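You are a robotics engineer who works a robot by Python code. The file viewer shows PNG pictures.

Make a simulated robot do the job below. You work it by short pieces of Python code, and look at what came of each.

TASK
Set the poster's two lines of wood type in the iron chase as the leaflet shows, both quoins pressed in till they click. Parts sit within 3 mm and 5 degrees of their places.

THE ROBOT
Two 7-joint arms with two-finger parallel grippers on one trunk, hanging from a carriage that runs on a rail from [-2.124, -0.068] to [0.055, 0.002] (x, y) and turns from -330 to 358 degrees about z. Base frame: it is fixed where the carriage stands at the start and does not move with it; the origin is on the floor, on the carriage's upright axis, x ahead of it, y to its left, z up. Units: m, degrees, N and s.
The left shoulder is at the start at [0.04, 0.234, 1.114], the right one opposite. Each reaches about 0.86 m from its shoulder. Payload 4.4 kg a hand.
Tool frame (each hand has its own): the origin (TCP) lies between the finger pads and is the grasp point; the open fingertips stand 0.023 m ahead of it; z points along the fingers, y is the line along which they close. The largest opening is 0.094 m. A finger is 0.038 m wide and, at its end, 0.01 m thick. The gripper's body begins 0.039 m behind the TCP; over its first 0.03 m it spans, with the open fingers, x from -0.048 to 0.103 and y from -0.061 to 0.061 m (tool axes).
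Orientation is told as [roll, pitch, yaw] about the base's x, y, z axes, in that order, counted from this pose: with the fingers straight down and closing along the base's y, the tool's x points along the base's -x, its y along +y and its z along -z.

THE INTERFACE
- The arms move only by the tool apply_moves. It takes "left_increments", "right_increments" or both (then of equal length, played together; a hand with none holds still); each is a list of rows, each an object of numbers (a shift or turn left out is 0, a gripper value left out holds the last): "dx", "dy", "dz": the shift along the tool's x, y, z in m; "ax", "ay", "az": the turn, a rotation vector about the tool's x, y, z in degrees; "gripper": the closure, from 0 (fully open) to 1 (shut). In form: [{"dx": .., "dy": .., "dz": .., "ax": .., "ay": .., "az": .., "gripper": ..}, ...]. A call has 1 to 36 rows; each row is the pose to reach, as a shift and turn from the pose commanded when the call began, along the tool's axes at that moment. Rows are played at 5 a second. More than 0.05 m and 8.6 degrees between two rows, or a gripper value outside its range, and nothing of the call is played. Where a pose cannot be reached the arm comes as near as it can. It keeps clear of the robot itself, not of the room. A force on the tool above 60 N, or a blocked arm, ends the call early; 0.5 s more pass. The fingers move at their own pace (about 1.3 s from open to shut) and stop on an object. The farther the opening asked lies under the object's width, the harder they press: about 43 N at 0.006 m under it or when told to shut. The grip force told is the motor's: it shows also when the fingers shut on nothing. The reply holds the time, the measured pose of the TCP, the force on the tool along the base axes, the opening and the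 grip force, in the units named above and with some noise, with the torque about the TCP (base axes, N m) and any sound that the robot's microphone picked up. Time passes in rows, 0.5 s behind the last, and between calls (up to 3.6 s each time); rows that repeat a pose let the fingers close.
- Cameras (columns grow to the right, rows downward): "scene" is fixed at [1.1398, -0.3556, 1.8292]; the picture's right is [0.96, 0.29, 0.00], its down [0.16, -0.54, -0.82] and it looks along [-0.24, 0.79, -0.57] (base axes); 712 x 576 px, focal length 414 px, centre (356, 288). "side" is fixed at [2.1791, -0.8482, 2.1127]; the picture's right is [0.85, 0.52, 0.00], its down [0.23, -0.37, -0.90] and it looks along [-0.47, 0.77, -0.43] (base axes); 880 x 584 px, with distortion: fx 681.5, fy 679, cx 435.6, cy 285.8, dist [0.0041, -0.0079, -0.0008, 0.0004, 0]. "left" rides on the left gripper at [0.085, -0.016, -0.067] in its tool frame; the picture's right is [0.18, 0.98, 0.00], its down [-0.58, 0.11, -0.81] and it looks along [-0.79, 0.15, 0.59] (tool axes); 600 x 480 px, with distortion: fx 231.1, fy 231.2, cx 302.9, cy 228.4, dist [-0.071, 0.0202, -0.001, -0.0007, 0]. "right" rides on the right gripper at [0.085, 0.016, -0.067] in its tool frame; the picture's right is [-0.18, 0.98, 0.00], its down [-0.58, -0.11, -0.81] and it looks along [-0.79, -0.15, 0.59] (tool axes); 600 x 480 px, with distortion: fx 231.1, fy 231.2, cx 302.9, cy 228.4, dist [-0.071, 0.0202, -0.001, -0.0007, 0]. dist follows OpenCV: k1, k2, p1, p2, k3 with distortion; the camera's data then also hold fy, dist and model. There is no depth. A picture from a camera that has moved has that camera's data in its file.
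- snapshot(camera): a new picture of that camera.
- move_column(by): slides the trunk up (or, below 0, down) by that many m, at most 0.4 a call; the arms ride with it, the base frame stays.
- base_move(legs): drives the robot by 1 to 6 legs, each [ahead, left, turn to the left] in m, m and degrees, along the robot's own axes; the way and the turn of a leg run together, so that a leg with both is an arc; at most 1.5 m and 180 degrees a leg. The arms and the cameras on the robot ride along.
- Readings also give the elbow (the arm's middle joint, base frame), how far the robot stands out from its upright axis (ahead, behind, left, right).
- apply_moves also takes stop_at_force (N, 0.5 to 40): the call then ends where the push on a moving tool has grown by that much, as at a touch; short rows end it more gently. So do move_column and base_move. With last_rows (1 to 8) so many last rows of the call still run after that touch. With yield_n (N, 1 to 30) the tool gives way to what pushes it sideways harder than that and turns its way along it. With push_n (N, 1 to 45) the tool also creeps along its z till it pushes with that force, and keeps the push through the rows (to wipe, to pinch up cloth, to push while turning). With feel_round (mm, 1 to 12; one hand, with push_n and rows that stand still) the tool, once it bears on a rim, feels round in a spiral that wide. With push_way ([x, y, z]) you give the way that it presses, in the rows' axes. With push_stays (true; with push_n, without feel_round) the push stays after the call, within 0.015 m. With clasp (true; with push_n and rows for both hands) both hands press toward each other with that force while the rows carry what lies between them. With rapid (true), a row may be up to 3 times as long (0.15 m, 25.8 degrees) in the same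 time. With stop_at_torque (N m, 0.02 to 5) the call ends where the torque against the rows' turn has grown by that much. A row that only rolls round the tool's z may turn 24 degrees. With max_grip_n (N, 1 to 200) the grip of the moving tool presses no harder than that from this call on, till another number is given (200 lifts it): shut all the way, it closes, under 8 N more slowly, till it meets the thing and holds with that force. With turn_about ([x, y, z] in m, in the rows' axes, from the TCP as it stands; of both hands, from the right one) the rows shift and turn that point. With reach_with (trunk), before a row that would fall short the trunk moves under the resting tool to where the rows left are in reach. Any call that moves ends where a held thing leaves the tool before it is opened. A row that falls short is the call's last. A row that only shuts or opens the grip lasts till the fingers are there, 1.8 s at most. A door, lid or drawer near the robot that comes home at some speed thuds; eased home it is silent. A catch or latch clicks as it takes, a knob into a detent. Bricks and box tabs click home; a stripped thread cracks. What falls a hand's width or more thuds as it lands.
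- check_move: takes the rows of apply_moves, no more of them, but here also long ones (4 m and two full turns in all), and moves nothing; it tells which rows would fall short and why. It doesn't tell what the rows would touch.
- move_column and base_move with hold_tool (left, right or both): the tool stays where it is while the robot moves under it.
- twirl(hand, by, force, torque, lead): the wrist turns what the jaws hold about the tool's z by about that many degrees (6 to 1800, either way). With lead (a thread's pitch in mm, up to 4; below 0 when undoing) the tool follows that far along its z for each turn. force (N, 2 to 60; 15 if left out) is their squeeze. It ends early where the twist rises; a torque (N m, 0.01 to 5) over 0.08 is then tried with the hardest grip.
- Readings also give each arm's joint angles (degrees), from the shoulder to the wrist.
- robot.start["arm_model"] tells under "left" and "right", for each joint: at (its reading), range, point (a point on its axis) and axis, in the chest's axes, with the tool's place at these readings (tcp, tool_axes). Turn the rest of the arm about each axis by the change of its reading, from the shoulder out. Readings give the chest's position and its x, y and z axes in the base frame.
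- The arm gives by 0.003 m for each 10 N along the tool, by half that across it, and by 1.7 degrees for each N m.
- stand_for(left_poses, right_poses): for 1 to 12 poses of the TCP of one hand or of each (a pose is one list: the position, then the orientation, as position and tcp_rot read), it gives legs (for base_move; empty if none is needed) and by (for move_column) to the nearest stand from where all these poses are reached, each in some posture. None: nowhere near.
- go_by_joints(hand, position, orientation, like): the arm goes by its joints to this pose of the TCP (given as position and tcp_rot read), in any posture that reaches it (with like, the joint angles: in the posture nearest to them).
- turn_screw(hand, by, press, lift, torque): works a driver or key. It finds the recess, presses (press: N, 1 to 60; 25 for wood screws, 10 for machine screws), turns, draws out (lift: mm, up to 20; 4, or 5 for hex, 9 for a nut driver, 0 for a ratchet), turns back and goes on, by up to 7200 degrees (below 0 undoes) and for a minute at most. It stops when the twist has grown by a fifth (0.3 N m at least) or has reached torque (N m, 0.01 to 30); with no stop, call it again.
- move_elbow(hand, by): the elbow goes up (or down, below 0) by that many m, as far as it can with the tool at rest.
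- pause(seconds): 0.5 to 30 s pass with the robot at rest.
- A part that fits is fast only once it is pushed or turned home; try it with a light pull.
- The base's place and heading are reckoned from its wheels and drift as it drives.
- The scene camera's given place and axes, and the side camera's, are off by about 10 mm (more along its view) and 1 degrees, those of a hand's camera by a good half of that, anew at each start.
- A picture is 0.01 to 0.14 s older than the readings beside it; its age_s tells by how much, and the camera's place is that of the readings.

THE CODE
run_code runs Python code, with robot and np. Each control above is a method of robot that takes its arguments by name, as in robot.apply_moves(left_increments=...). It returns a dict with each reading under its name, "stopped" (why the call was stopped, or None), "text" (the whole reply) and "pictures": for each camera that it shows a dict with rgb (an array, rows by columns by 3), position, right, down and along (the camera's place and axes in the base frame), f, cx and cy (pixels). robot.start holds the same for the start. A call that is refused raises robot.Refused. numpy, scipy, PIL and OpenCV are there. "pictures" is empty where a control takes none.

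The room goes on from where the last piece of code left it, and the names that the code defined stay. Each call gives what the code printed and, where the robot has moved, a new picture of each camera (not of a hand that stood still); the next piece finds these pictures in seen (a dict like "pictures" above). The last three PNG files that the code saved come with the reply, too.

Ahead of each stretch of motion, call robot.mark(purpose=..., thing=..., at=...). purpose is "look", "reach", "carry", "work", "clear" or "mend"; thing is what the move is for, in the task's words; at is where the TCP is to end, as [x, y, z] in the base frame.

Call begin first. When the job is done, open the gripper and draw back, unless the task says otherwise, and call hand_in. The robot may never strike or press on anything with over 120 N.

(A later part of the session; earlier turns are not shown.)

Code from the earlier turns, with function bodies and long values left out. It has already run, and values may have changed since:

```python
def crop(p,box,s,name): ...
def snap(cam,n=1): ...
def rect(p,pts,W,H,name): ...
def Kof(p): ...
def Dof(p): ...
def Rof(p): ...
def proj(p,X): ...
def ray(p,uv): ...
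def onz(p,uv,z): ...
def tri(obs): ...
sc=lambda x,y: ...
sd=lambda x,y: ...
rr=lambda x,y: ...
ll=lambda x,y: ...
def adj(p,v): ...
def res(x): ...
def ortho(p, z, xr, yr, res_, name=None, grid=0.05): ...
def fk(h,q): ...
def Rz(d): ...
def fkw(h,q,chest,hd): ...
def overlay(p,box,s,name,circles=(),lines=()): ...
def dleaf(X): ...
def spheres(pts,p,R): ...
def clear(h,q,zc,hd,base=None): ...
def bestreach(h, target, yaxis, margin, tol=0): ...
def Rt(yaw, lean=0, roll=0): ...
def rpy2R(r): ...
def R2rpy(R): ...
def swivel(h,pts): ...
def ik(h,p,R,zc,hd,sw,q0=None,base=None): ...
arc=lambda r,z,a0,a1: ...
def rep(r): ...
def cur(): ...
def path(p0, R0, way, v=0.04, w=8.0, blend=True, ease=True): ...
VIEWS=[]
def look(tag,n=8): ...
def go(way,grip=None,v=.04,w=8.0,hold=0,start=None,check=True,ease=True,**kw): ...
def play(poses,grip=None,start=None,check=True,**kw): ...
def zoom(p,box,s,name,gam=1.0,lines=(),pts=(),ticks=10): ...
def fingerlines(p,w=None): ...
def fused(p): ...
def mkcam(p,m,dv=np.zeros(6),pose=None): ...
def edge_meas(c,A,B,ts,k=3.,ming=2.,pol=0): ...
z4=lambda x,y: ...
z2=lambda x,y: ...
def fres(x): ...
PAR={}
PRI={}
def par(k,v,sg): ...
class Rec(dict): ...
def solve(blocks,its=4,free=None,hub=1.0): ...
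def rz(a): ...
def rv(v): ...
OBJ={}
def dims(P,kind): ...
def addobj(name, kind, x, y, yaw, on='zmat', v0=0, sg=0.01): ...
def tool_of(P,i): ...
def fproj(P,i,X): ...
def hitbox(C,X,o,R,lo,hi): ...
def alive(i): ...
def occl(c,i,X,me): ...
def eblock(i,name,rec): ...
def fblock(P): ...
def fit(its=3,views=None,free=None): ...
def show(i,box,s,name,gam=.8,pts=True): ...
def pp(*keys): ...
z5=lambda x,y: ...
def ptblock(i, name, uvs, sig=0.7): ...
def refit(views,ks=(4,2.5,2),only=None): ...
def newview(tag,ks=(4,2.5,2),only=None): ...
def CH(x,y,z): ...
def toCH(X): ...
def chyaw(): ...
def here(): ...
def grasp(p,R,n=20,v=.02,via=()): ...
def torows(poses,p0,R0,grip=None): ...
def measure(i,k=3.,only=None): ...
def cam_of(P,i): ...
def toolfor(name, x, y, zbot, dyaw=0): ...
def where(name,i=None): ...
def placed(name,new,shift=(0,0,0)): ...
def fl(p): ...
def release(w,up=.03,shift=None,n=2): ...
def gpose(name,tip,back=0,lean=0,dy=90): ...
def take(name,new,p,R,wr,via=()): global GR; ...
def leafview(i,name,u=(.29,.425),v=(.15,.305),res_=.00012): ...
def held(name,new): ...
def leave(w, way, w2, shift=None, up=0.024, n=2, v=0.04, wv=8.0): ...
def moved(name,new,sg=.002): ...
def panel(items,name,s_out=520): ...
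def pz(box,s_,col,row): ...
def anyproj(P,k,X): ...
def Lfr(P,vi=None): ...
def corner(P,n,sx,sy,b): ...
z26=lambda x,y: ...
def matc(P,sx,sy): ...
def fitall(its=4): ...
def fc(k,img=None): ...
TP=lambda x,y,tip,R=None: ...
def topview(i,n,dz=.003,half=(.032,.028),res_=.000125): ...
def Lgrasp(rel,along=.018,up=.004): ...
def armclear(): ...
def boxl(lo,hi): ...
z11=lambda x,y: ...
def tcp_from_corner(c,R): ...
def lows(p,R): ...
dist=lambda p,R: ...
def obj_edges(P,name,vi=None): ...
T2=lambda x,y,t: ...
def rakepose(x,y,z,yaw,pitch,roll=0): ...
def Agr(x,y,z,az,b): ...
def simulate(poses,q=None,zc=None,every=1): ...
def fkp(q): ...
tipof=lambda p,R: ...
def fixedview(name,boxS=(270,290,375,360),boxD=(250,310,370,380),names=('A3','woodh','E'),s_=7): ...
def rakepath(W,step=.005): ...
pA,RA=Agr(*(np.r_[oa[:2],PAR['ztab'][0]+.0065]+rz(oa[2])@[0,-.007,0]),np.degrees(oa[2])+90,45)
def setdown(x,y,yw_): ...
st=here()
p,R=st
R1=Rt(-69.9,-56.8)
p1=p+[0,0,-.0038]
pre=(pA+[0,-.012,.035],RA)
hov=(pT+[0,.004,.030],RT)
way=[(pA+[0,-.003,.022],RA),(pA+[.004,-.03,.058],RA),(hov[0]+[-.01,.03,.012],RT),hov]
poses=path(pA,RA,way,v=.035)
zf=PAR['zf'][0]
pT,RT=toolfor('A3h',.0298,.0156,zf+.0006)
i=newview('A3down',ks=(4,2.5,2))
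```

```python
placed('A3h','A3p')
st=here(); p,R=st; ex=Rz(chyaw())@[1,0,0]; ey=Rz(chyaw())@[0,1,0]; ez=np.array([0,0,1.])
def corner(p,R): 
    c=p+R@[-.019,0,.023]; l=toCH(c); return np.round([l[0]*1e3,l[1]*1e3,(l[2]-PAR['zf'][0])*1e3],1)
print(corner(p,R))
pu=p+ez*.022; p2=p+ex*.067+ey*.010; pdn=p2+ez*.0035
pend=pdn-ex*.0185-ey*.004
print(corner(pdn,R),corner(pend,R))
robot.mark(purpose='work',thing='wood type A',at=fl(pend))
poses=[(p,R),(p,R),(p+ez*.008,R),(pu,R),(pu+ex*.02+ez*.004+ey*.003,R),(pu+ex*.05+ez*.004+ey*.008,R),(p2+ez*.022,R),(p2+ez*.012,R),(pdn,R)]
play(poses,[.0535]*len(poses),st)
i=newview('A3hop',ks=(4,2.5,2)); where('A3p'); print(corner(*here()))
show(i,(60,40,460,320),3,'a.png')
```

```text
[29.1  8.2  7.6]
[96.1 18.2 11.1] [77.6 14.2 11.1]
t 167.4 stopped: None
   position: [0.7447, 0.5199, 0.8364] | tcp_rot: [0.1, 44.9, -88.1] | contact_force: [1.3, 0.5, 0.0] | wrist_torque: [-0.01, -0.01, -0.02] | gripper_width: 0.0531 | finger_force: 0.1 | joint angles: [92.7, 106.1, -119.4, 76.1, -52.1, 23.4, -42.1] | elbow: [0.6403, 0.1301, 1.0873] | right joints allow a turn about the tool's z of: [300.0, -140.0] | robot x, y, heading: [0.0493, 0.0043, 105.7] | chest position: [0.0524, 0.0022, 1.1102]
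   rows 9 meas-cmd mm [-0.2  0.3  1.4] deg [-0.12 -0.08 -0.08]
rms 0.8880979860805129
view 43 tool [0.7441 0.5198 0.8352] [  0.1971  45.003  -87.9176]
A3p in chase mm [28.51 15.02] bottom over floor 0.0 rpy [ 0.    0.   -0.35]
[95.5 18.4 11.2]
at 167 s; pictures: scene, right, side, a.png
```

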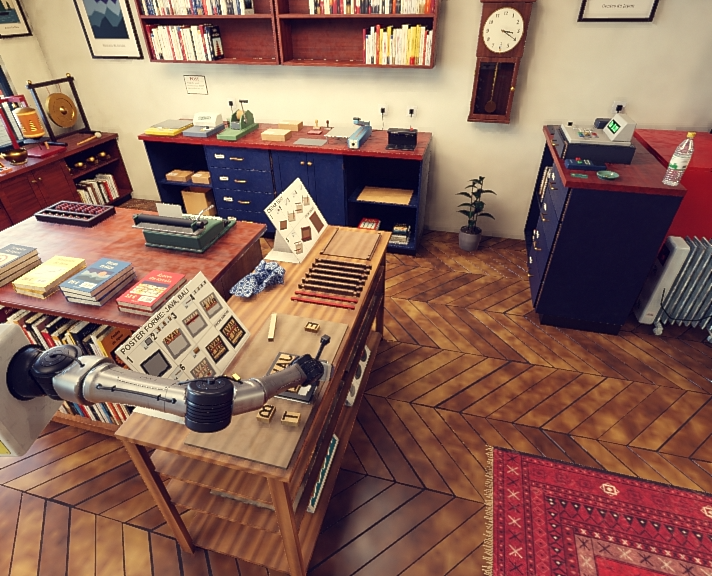

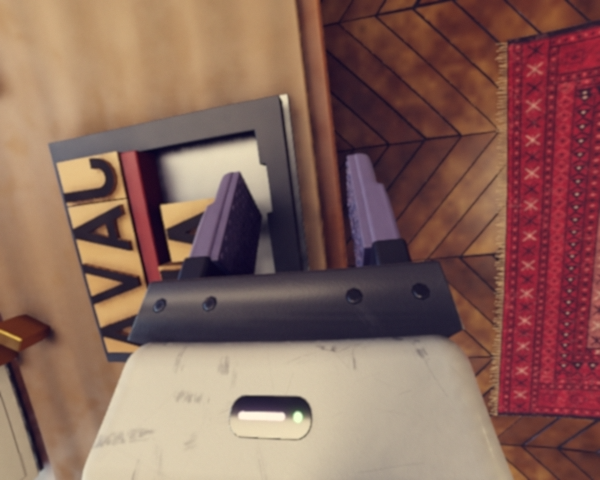

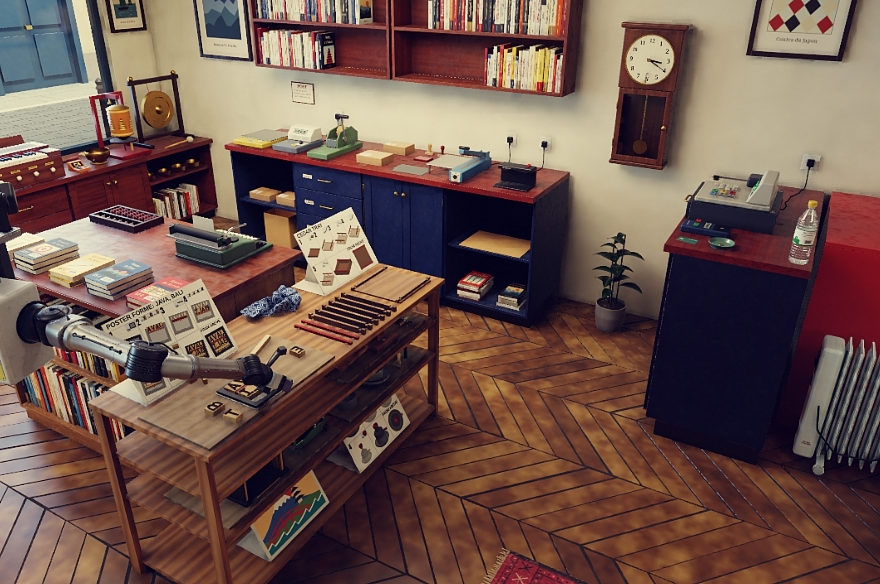

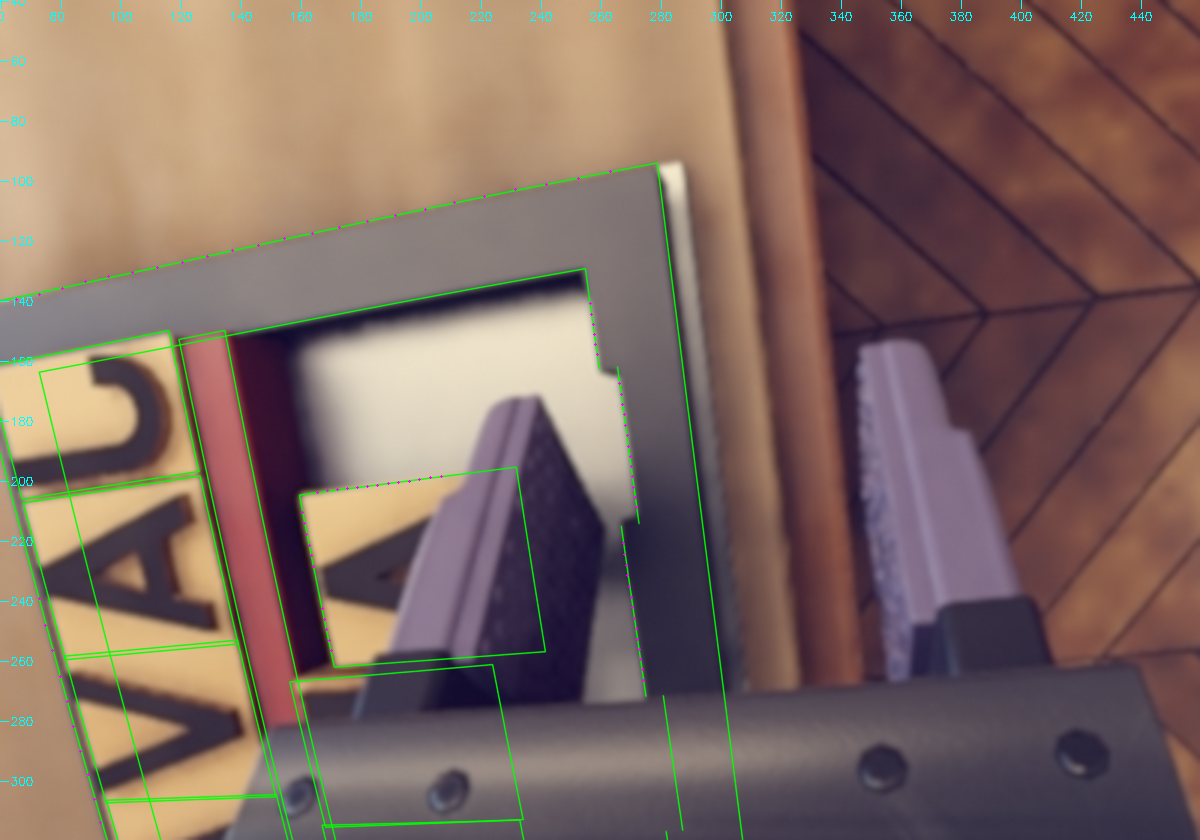

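```python
st=here(); p,R=st
pend=p-ex*.0200-ey*.0042
r=go([(pend,R)],v=.004,start=st,stop_at_force=3.5)
moved('A3p','A3q'); PAR['oA3q'][:2]=CH(.016,.0125,0)[:2]; PRI['oA3q'][0][:2]=PAR['oA3q'][:2]
i=newview('A3pushed',ks=(5,4,2.5,2)); where('A3q'); print(corner(*here()))
show(i,(60,40,460,320),3,'a.png')
pB,RB=gpose('B',.0120,back=.002,dy=-90); print(pB,R2rpy(RB))
p,R=here()
way=[(p+ex*.004+ez*.012,R),(p+ex*.004+ez*.04,R),(pB+[0,0,.04],RB)]
poses=path(p,R,way,v=.035); q=simulate(poses,every=2)
```

```text
t 169.2 stopped: None
   position: [0.7259, 0.5151, 0.8351] | tcp_rot: [0.1, 44.9, -88.1] | contact_force: [2.3, 1.1, -0.8] | wrist_torque: [0.01, -0.02, -0.01] | gripper_width: 0.0531 | finger_force: 0.1 | joint angles: [87.4, 107.0, -116.0, 81.2, -56.1, 20.1, -36.4] | elbow: [0.6421, 0.1246, 1.1004] | right joints allow a turn about the tool's z of: [300.0, -140.0] | robot x, y, heading: [0.0494, 0.0043, 105.7] | chest position: [0.0526, 0.0022, 1.1101]
   rows 7 meas-cmd mm [ 1.6  0.2 -0.1] deg [-0.11  0.07 -0.11]
rms 0.8840424778653349
view 44 tool [0.7263 0.5152 0.8348] [  0.1197  45.0092 -88.0585]
A3q in chase mm [15.6  13.94] bottom over floor 0.0 rpy [ 0.    0.   -0.75]
[77.4 14.4 10.8]
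[0.6367 0.3357 0.8264] [   0.        0.     -178.3073]
0 [  86  108 -113   81  -58   22  -35] 0.5732 leaf 0.086 finger 0.8209 camera 0.9552 block 0.8442
2 [ 71 111 -99  89 -72  22  -9] 0.5461 leaf 0.086 finger 0.8442 camera 0.9763 block 0.8715
4 [ 58 113 -92  96 -88  23  24] 0.5167 leaf 0.086 finger 0.8432 camera 0.9697 block 0.8773
6 [ 55 116 -89 102 -96  30  47] 0.4928 leaf 0.086 finger 0.8426 camera 0.9617 block 0.8837
8 [ 53 117 -88 106 -97  37  62] 0.4744 leaf 0.086 finger 0.8425 camera 0.9525 block 0.8902
10 [ 52 119 -87 109 -93  44  74] 0.4609 leaf 0.086 finger 0.8426 camera 0.9428 block 0.8964
12 [ 51 120 -87 111 -88  49  84] 0.4513 leaf 0.086 finger 0.8430 camera 0.9331 block 0.9017
14 [ 50 121 -87 112 -82  53  91] 0.4458 leaf 0.086 finger 0.8434 camera 0.9255 block 0.9050
15 [ 50 121 -87 112 -82  53  92] 0.4451 leaf 0.086 finger 0.8434 camera 0.9244 block 0.9054
at 169 s; pictures: scene, right, side, a.png
```

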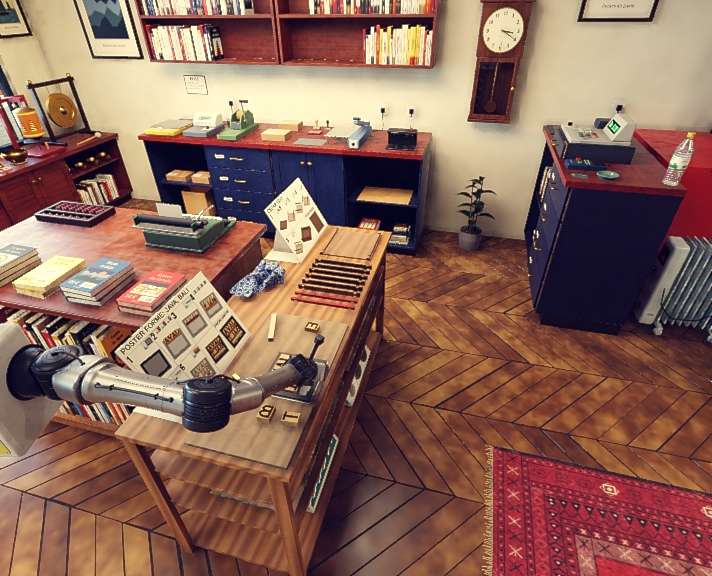

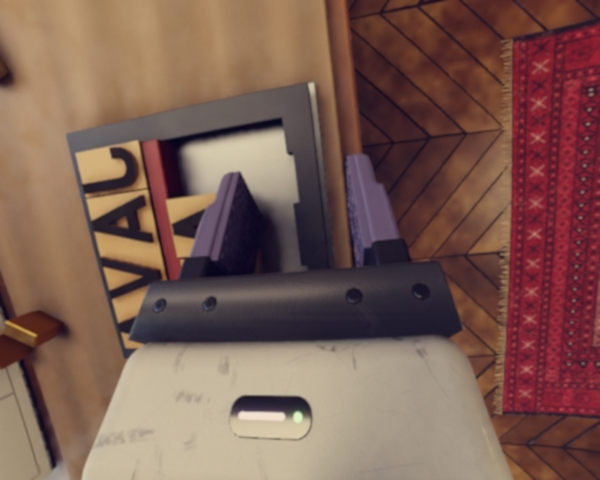

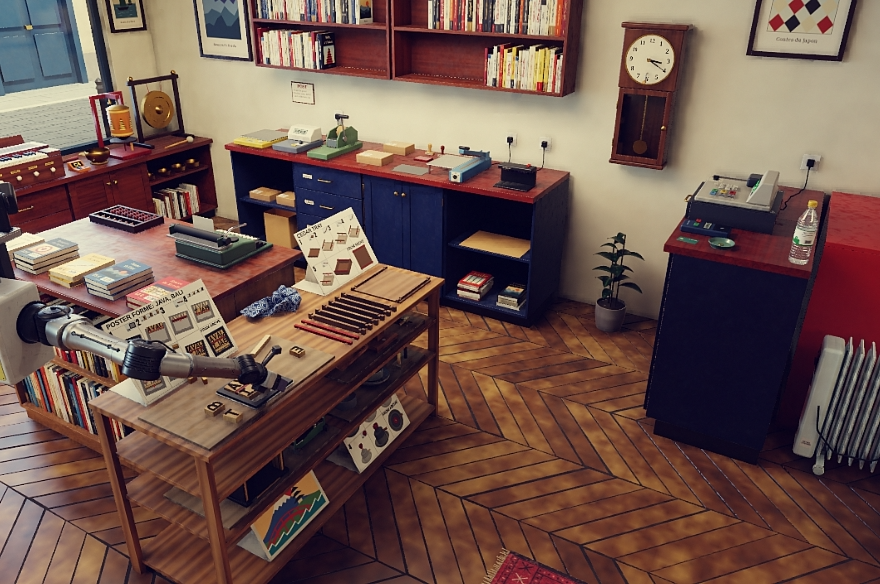

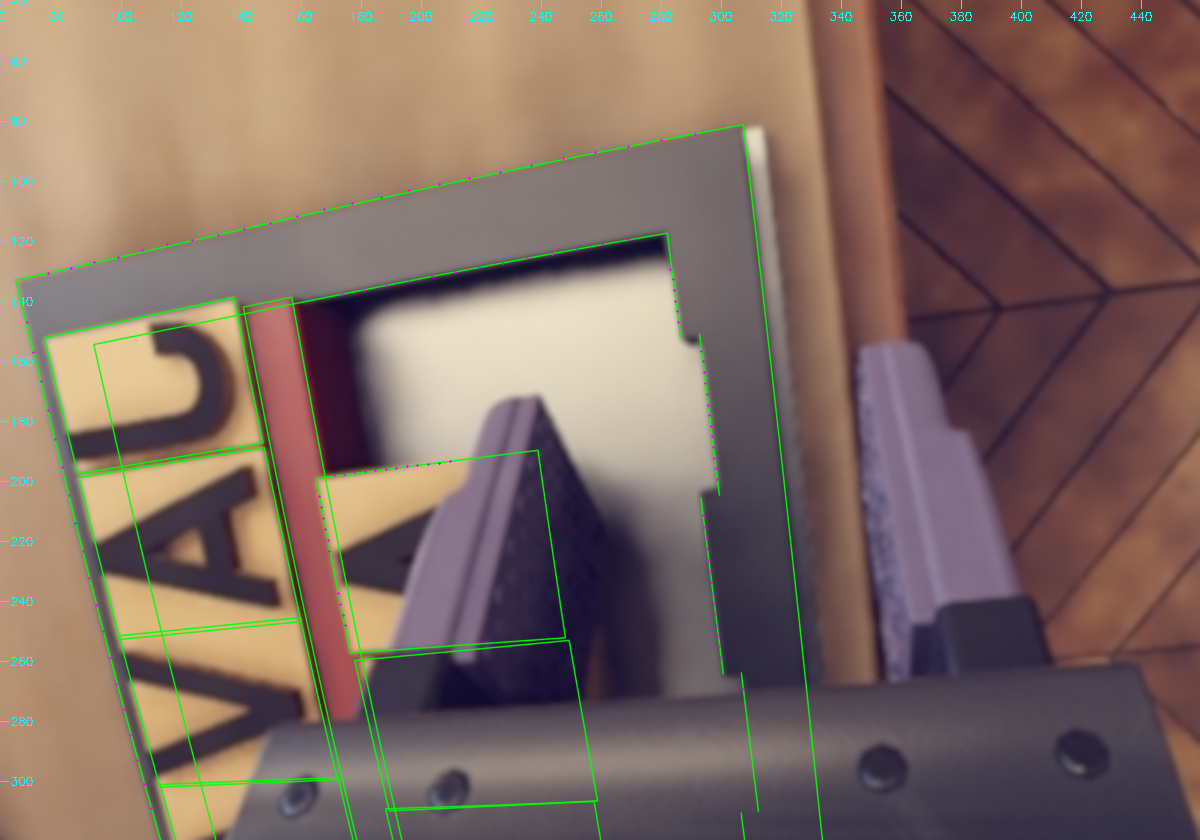

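```python
robot.mark(purpose='reach',thing='wood type B',at=fl(pB))
play(poses,[None,None]+[.064]*(len(poses)-2),(p,R))
i=newview('preB',ks=(5,4,2.5,2)); pp('oB','wB','oT'); where('A3q')
show(i,(100,60,600,360),2.6,'a.png')
```

```text
t 172.7 stopped: None
   position: [0.6353, 0.3356, 0.8668] | tcp_rot: [0.2, -0.3, -178.4] | contact_force: [0.2, -0.2, -0.7] | wrist_torque: [-0.01, -0.02, 0.03] | gripper_width: 0.0641 | finger_force: 0.0 | joint angles: [48.9, 121.6, -86.6, 112.1, -80.6, 52.9, 92.1] | elbow: [0.6229, 0.0753, 1.2216] | right joints allow a turn about the tool's z of: [80.0, -260.0] | robot x, y, heading: [0.0493, 0.0043, 105.7] | chest position: [0.0523, 0.0021, 1.11]
   rows 16 meas-cmd mm [-1.4 -0.1  0.4] deg [-0.21  0.29 -0.09]
rms 0.8840728196176669
view 45 tool [0.6359 0.3362 0.867 ] [   0.2886   -0.155  -178.2262]
oB [634.57 335.55 -88.31] +- [0.24 0.26 0.13]
wB [40.12] +- [0.13]
oT [714.76 337.19   6.  ] +- [ 1.44  1.16 17.19]
A3q in chase mm [15.94 14.21] bottom over floor 0.0 rpy [ 0.    0.   -0.45]
at 173 s; pictures: scene, right, side, a.png
```

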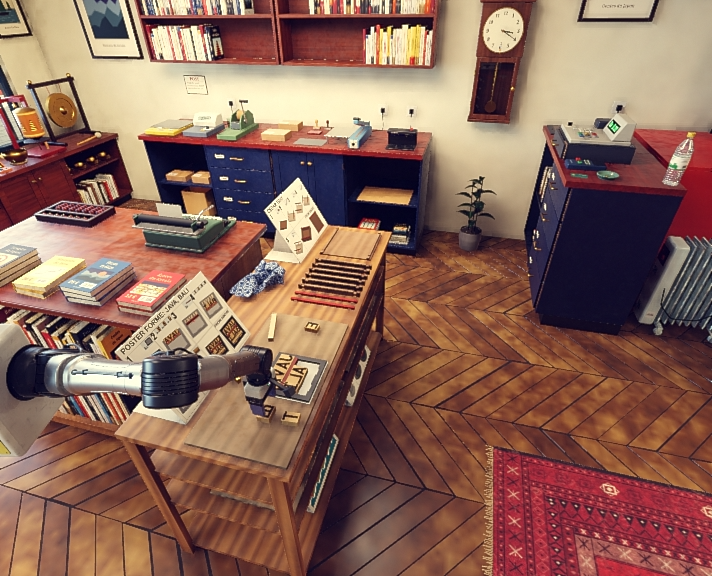

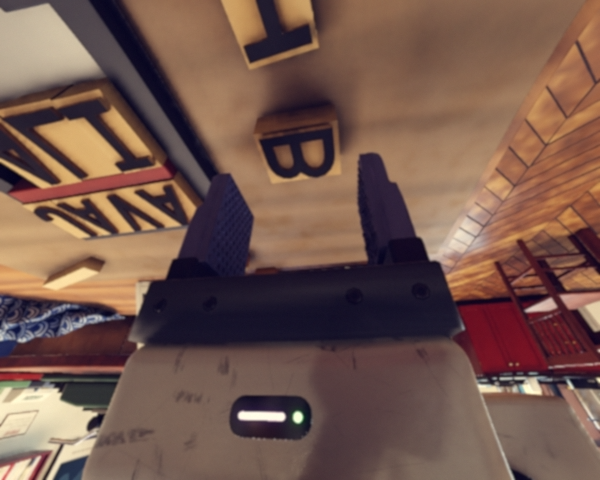

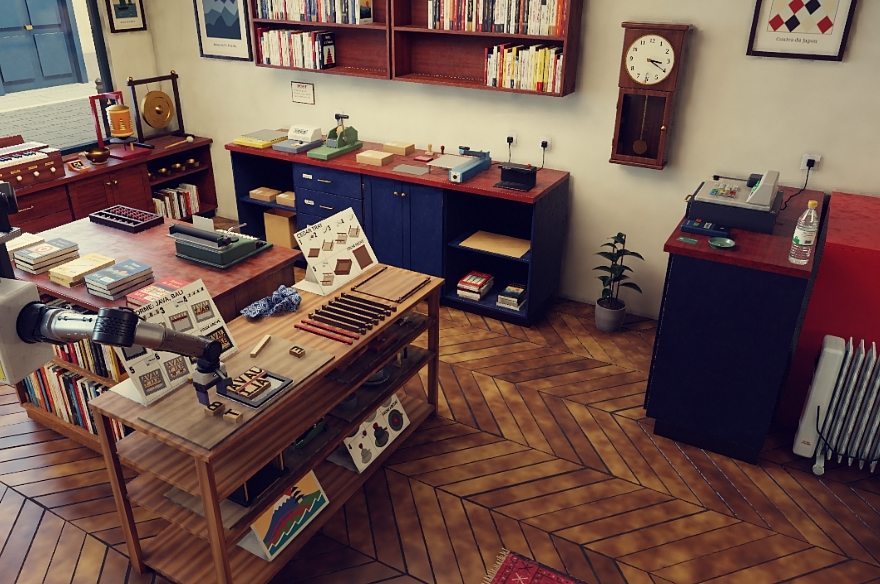

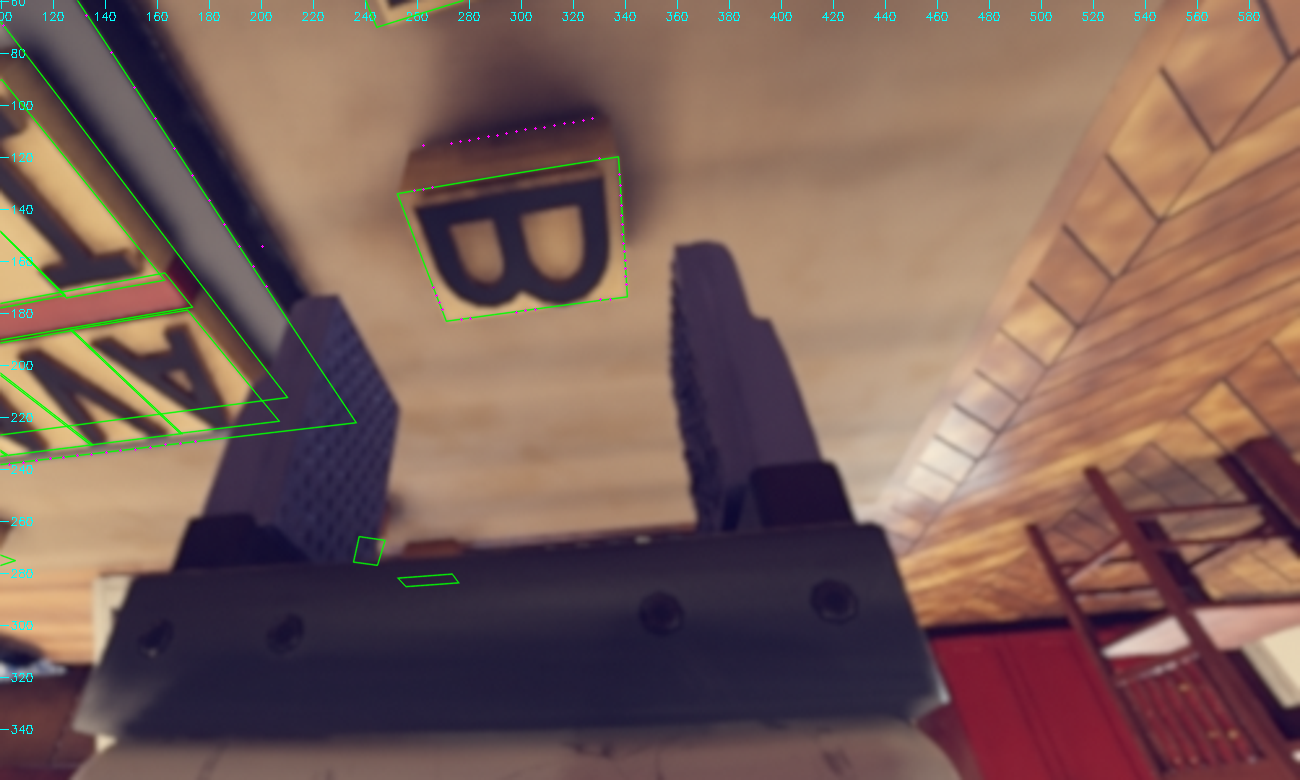

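```python
pB,RB=gpose('B',.0118,back=.0025,dy=-90)
take('B','Bh',pB,RB,(.046,.053))
zf=PAR['zf'][0]
pT,RT=toolfor('Bh',.0175,.0565,zf+.018); print(pT,R2rpy(RT))
robot.mark(purpose='carry',thing='wood type B',at=fl(toolfor('Bh',.017,.0522,zf+.006)[0]))
way=[(pB+[0,0,.02],RB),(pB+[0,.012,.047],Rt(187)),(pT+[0,0,.026],RT),(pT+[0,0,.008],RT)]
poses=path(pB,RB,way,v=.03); q=simulate(poses,every=3)
play(poses)
i=newview('hovB',ks=(6,4,2.5,2)); where('Bh'); where('A3q'); pp('gBh')
show(i,(80,40,480,320),3,'a.png')
```

```text
t 175.2 stopped: None
   position: [0.6353, 0.336, 0.8268] | tcp_rot: [-0.3, 0.1, -178.8] | contact_force: [-0.1, 0.6, 0.5] | mean force: [-0.17, -0.1, 0.15] | wrist_torque: [-0.02, 0.03, 0.0] | gripper_width: 0.0487 | finger_force: 43.3 | joint angles: [49.1, 117.7, -92.0, 110.4, -84.3, 47.3, 94.7] | elbow: [0.6317, 0.0889, 1.2054] | right joints allow a turn about the tool's z of: [80.0, -260.0] | robot x, y, heading: [0.0493, 0.0043, 105.7] | chest position: [0.0523, 0.0021, 1.1104]
   rows 6 meas-cmd mm [-1.8  0.4  0.5] deg [ 0.3  -0.09 -0.49]
[0.665  0.5606 0.8472] [  0.      0.    -88.226]
0 [ 49 119 -90 111 -83  50  93] 0.4509 leaf 0.086 finger 0.8176 camera 0.8986 block 0.8796
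3 [ 51 116 -82 106 -81  59  74] 0.4734 leaf 0.086 finger 0.8502 camera 0.9312 block 0.9122
6 [ 52 108 -78  96 -81  65  50] 0.5152 leaf 0.086 finger 0.8502 camera 0.9312 block 0.9122
9 [ 53  99 -73  85 -83  71  25] 0.5599 leaf 0.086 finger 0.8502 camera 0.9312 block 0.9122
12 [ 56  89 -69  71 -86  78  -3] 0.6069 leaf 0.084 finger 0.8502 camera 0.9312 block 0.9122
14 [ 55  87 -70  69 -86  76  -5] 0.6139 leaf 0.083 finger 0.8322 camera 0.9132 block 0.8942
t 178.7 stopped: None
   position: [0.6647, 0.5607, 0.8575] | tcp_rot: [0.0, 0.2, -88.8] | contact_force: [0.0, 1.0, -0.2] | wrist_torque: [-0.01, -0.02, -0.02] | gripper_width: 0.0487 | finger_force: 43.2 | joint angles: [52.6, 87.8, -66.3, 69.0, -86.2, 76.6, -5.1] | elbow: [0.6128, 0.2468, 1.0934] | right joints allow a turn about the tool's z of: [170.0, -160.0] | robot x, y, heading: [0.0493, 0.0043, 105.7] | chest position: [0.0514, 0.0014, 1.1084]
   rows 15 meas-cmd mm [-0.3  0.1  2.3] deg [ 0.2   0.01 -0.57]
rms 0.8831025838704197
view 46 tool [0.6653 0.5613 0.8573] [ -0.0329   0.0683 -88.6155]
Bh in chase mm [17.78 57.96] bottom over floor 28.21 rpy [ 0.23  0.   -0.43]
A3q in chase mm [15.95 14.32] bottom over floor 0.0 rpy [ 0.    0.   -0.48]
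gBh [ 0.75  0.   -0.02 -0.55  2.9   0.66] +- [0.54 0.3  0.65 2.89 5.52 2.84]
at 179 s; pictures: scene, right, side, a.png
```

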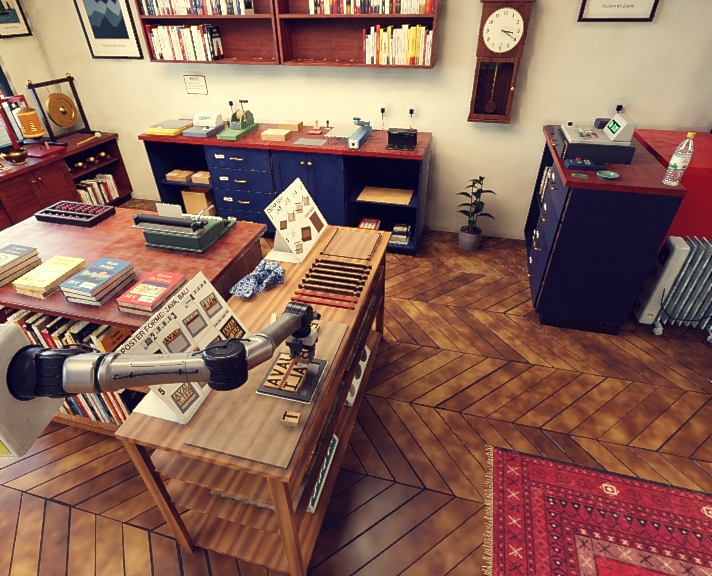

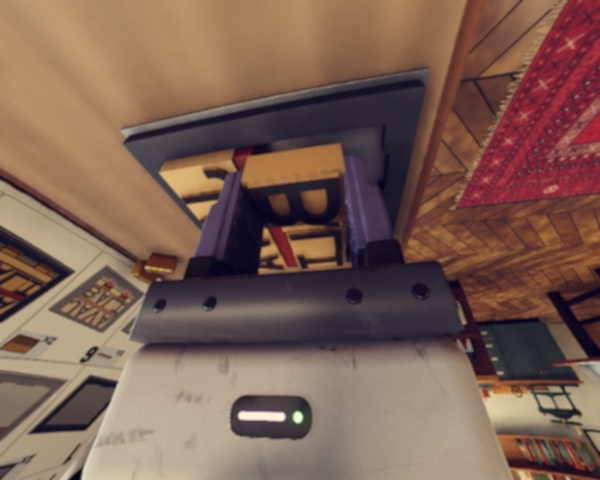

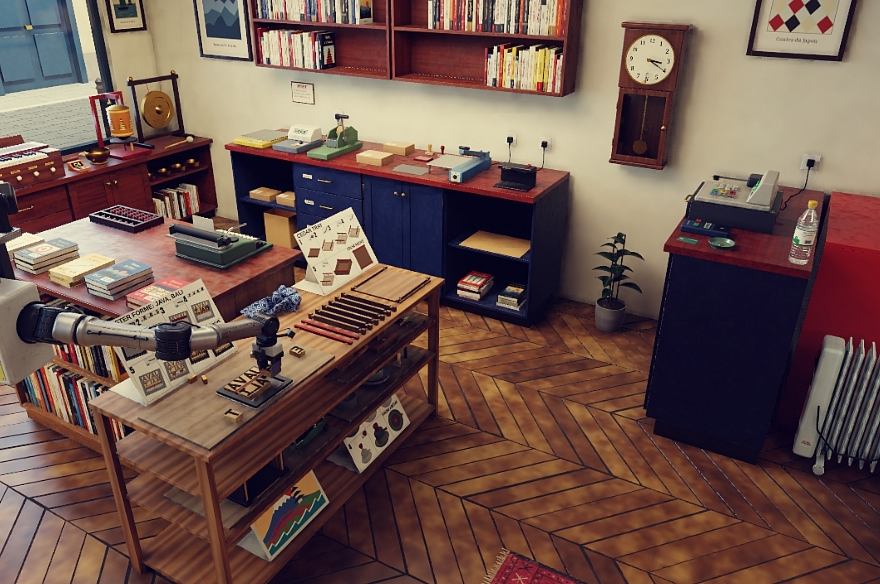

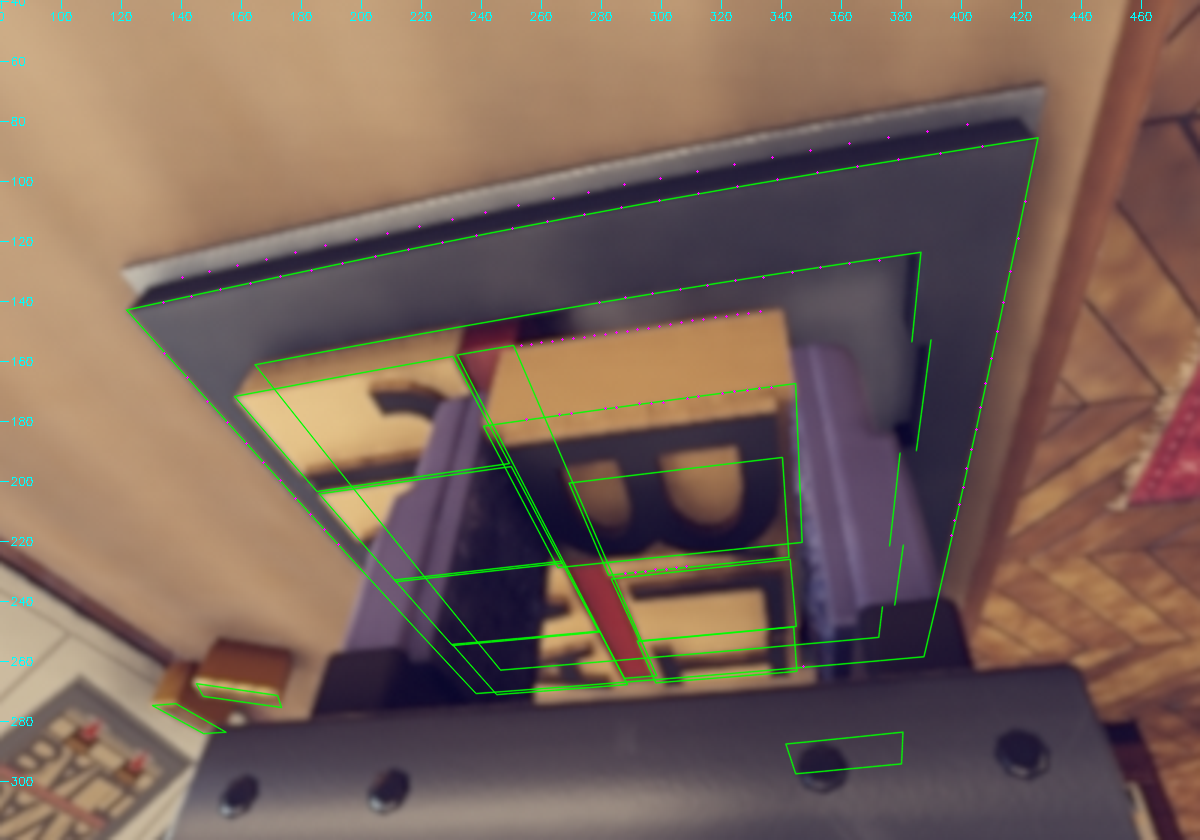

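```python
zf=PAR['zf'][0]
way=[toolfor('Bh',.0178,.0562,zf+.017),toolfor('Bh',.0175,.0552,zf+.0118),toolfor('Bh',.0173,.0506,zf+.0112)]
r=go(way,v=.004,start=here(),stop_at_force=3)
moved('A3q','A3r')
i=newview('Bside',ks=(4,2.5,2)); where('Bh'); where('A3r'); pp('gBh')
show(i,(80,40,480,320),3,'a.png')
```

```text
t 180.5 stopped: None
   position: [0.6661, 0.5535, 0.8379] | tcp_rot: [0.1, 0.2, -88.1] | contact_force: [-1.0, 1.0, -0.3] | wrist_torque: [0.03, 0.04, 0.0] | gripper_width: 0.0487 | finger_force: 43.1 | joint angles: [50.2, 88.3, -67.7, 69.9, -84.8, 73.0, -5.3] | elbow: [0.6148, 0.2408, 1.0915] | right joints allow a turn about the tool's z of: [170.0, -160.0] | robot x, y, heading: [0.0493, 0.0043, 105.7] | chest position: [0.0513, 0.0017, 1.1084]
   rows 7 meas-cmd mm [ 1.1 -0.5 -2.4] deg [ 0.37 -0.12  0.09]
rms 0.8769833456719889
view 47 tool [0.6652 0.5541 0.8383] [ -0.0542   0.2236 -88.2119]
Bh in chase mm [17.49 51.02] bottom over floor 9.31 rpy [ 0.48 -0.04 -0.11]
A3r in chase mm [16.35 14.32] bottom over floor 0.0 rpy [ 0.    0.   -0.45]
gBh [ 0.95  0.   -0.11 -1.59  4.42  1.91] +- [0.51 0.3  0.63 2.82 5.13 2.72]
at 180 s; pictures: scene, right, side, a.png
```

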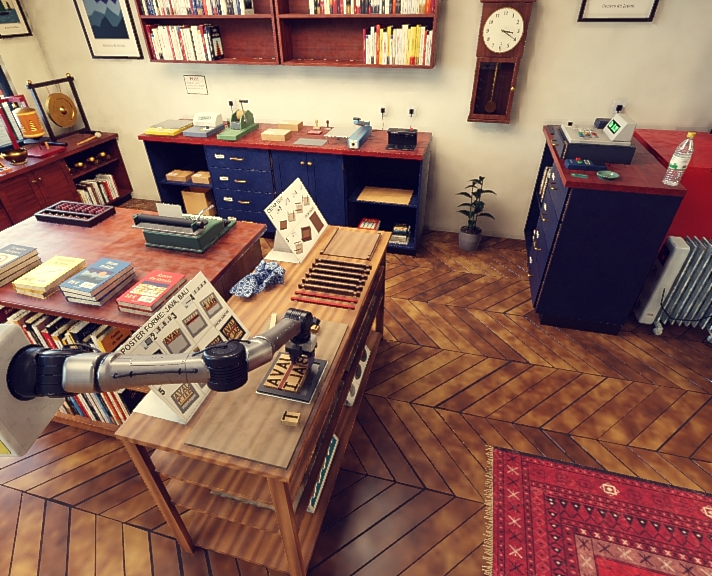

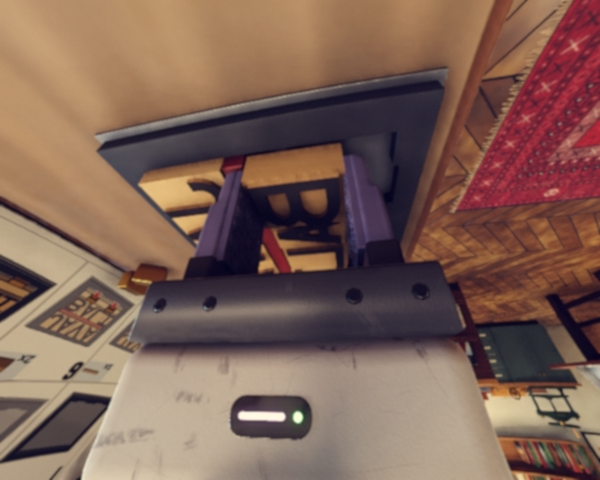

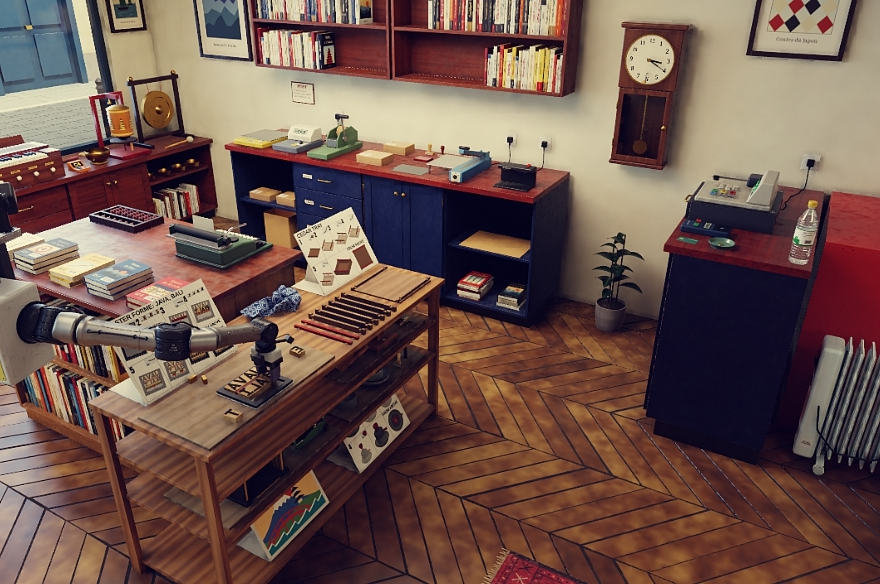

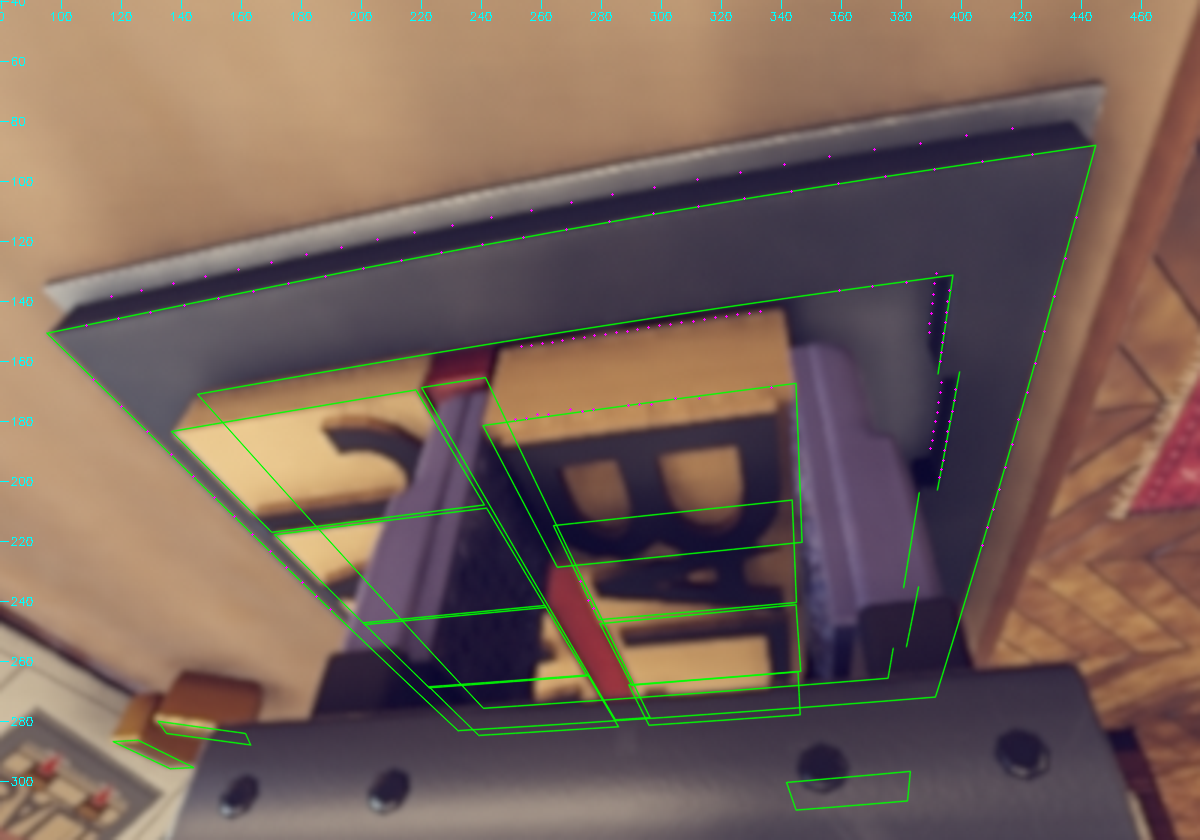

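```python
zf=PAR['zf'][0]
pT,RT=toolfor('Bh',.0171,.0516,zf+.0062)
pW,RW=gpose('wood2',.0115,dy=-90); print(pW,R2rpy(RW),dist(pW,RW))
way=[(pT+ez*.03,RT),(pW+ez*.04,RW)]
q=simulate(path(pT,RT,way+[(pW,RW)],v=.03),every=2)
r=go([(pT,RT)],v=.002,start=here(),stop_at_force=4)
assert r['stopped'] is None
i=newview('Bin',ks=(4,2.5,2)); where('Bh')
placed('Bh','Bc')
robot.mark(purpose='clear',thing='wood type B',at=fl(pT+ez*.03))
play([(pT,RT)]*2,[.0533]*2)
i=newview('Brel',ks=(4,2.5,2)); where('Bc')
show(i,(80,40,480,320),3,'a.png')
```

```text
[0.4691 0.7043 0.8259] [  0.       0.     -72.0443] 0.6463
0 [ 51  88 -67  70 -86  75  -5] 0.6111 leaf 0.083 finger 0.8260 camera 0.9066 block 0.8883
2 [ 54  85 -64  71 -89  80  -3] 0.6071 leaf 0.081 finger 0.8422 camera 0.9229 block 0.9045
4 [ 58  79 -63  70 -94  83  -2] 0.6092 leaf 0.077 finger 0.8424 camera 0.9232 block 0.9046
6 [ 61  73 -63  68 -97  86  -2] 0.6163 leaf 0.071 finger 0.8426 camera 0.9234 block 0.9047
8 [  65   66  -63   64 -101   88   -3] 0.6282 leaf 0.061 finger 0.8428 camera 0.9237 block 0.9048
10 [  66   60  -64   59 -103   88   -6] 0.642 leaf 0.049 finger 0.8279 camera 0.9089 block 0.8899
12 [  64   59  -65   57 -103   85   -6] 0.6463 leaf 0.048 finger 0.8029 camera 0.8839 block 0.8649
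t 181.4 stopped: None
   position: [0.6635, 0.5545, 0.8358] | tcp_rot: [-0.1, -0.3, -87.7] | contact_force: [-0.4, 0.1, 0.2] | wrist_torque: [0.02, -0.02, 0.0] | gripper_width: 0.0487 | finger_force: 43.0 | joint angles: [50.2, 87.8, -67.7, 69.5, -85.1, 73.4, -5.8] | elbow: [0.616, 0.2453, 1.092] | right joints allow a turn about the tool's z of: [170.0, -160.0] | robot x, y, heading: [0.0493, 0.0043, 105.7] | chest position: [0.0514, 0.0014, 1.1084]
   rows 4 meas-cmd mm [-1.3 -0.3  0.6] deg [-0.05  0.01  0.4 ]
rms 0.8710374947385209
view 48 tool [0.6644 0.5545 0.8358] [ -0.0644  -0.2623 -87.7232]
Bh in chase mm [16.73 51.28] bottom over floor 6.75 rpy [-0.03 -0.04  0.36]
t 182.4 stopped: None
   position: [0.6636, 0.5545, 0.8358] | tcp_rot: [-0.1, -0.3, -87.7] | contact_force: [-0.1, -0.1, -0.2] | mean force: [-0.13, 0.08, 0.31] | wrist_torque: [0.0, 0.0, 0.03] | gripper_width: 0.0536 | finger_force: 0.1 | joint angles: [50.2, 87.8, -67.7, 69.5, -85.1, 73.4, -5.8] | elbow: [0.616, 0.2453, 1.092] | right joints allow a turn about the tool's z of: [170.0, -160.0] | robot x, y, heading: [0.0493, 0.0043, 105.7] | chest position: [0.0514, 0.0013, 1.1084]
   rows 2 meas-cmd mm [-1.2 -0.3  0.6] deg [-0.05  0.01  0.4 ]
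rms 0.8654920644755373
view 49 tool [0.6644 0.5545 0.8358] [ -0.0496  -0.2676 -87.7221]
Bc in chase mm [16.72 51.68] bottom over floor 0.0 rpy [0.   0.   0.34]
at 182 s; pictures: scene, right, side, a.png
```

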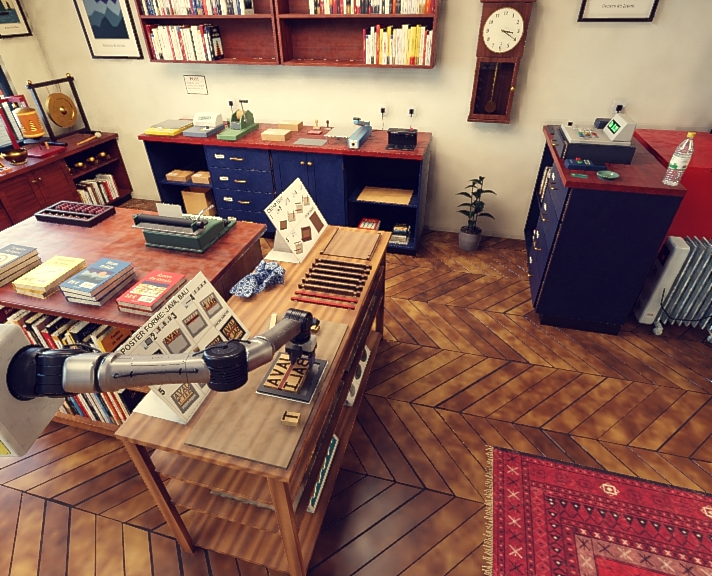

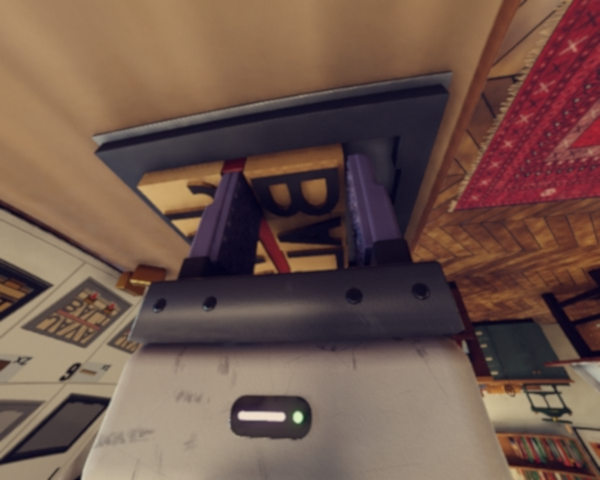

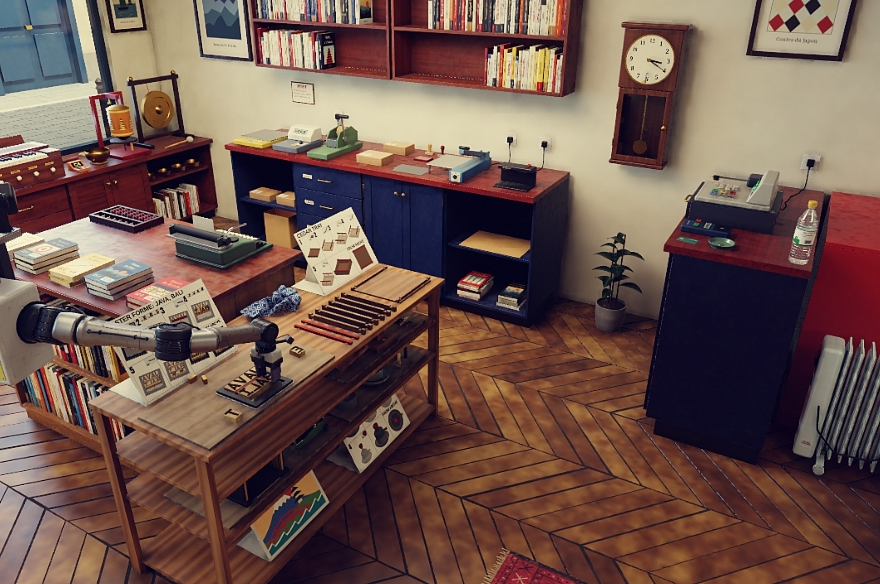

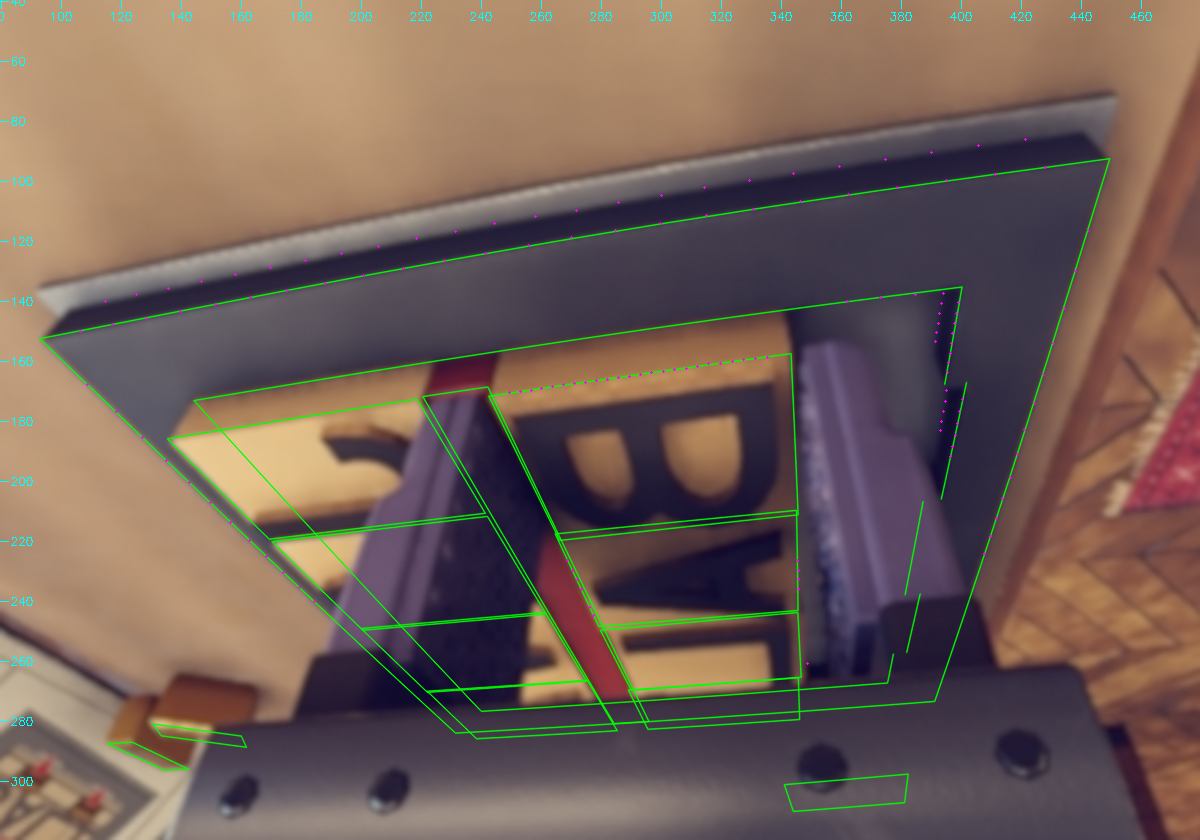

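```python
for n in ('A3r',): OBJ[n]['skip']=True
p,R=here()
pW,RW=gpose('wood2',.0115,back=.015,dy=-90); print(pW,R2rpy(RW),dist(pW,RW))
way=[(p+ez*.024,R),(pW+ez*.034+[.002,0,0],RW)]
poses=path(p,R,way,v=.03)
robot.mark(purpose='reach',thing='wood strip',at=fl(pW))
play(poses,[None,None]+[.034]*(len(poses)-2),(p,R)); armclear()
i=newview('preW',ks=(8,5,2.5,2)); pp('owood2','dwood','dred')
show(i,(80,0,480,320),3,'a.png')
```

```text
[0.4645 0.7186 0.8259] [  0.       0.     -72.0355] 0.6582
t 185.1 stopped: None
   position: [0.4673, 0.7197, 0.858] | tcp_rot: [-0.1, -0.3, -72.0] | contact_force: [-0.1, 0.5, 0.1] | wrist_torque: [0.04, -0.05, -0.02] | gripper_width: 0.0335 | finger_force: 0.1 | joint angles: [69.3, 57.0, -67.2, 53.0, -101.9, 87.8, -8.1] | elbow: [0.4951, 0.3946, 1.0406] | right joints allow a turn about the tool's z of: [180.0, -160.0] | robot x, y, heading: [0.0493, 0.0043, 105.7] | chest position: [0.0514, 0.0017, 1.1106]
   rows 11 meas-cmd mm [ 0.8  1.1 -1.9] deg [-0.32  0.    0.04]
leaflet clearance 0.044 swivel 99 reach 0.655
rms 0.874927872333452
view 50 tool [0.4675 0.7194 0.8585] [ -0.1847  -0.3973 -71.9234]
owood2 [473.06 706.65  19.98] +- [0.6  0.38 0.23]
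dwood [ 19.24 145.13  17.1 ] +- [0.1  0.39 0.1 ]
dred [ 12.03 143.92  16.88] +- [0.13 0.23 0.1 ]
at 185 s; pictures: scene, right, side, a.png
```

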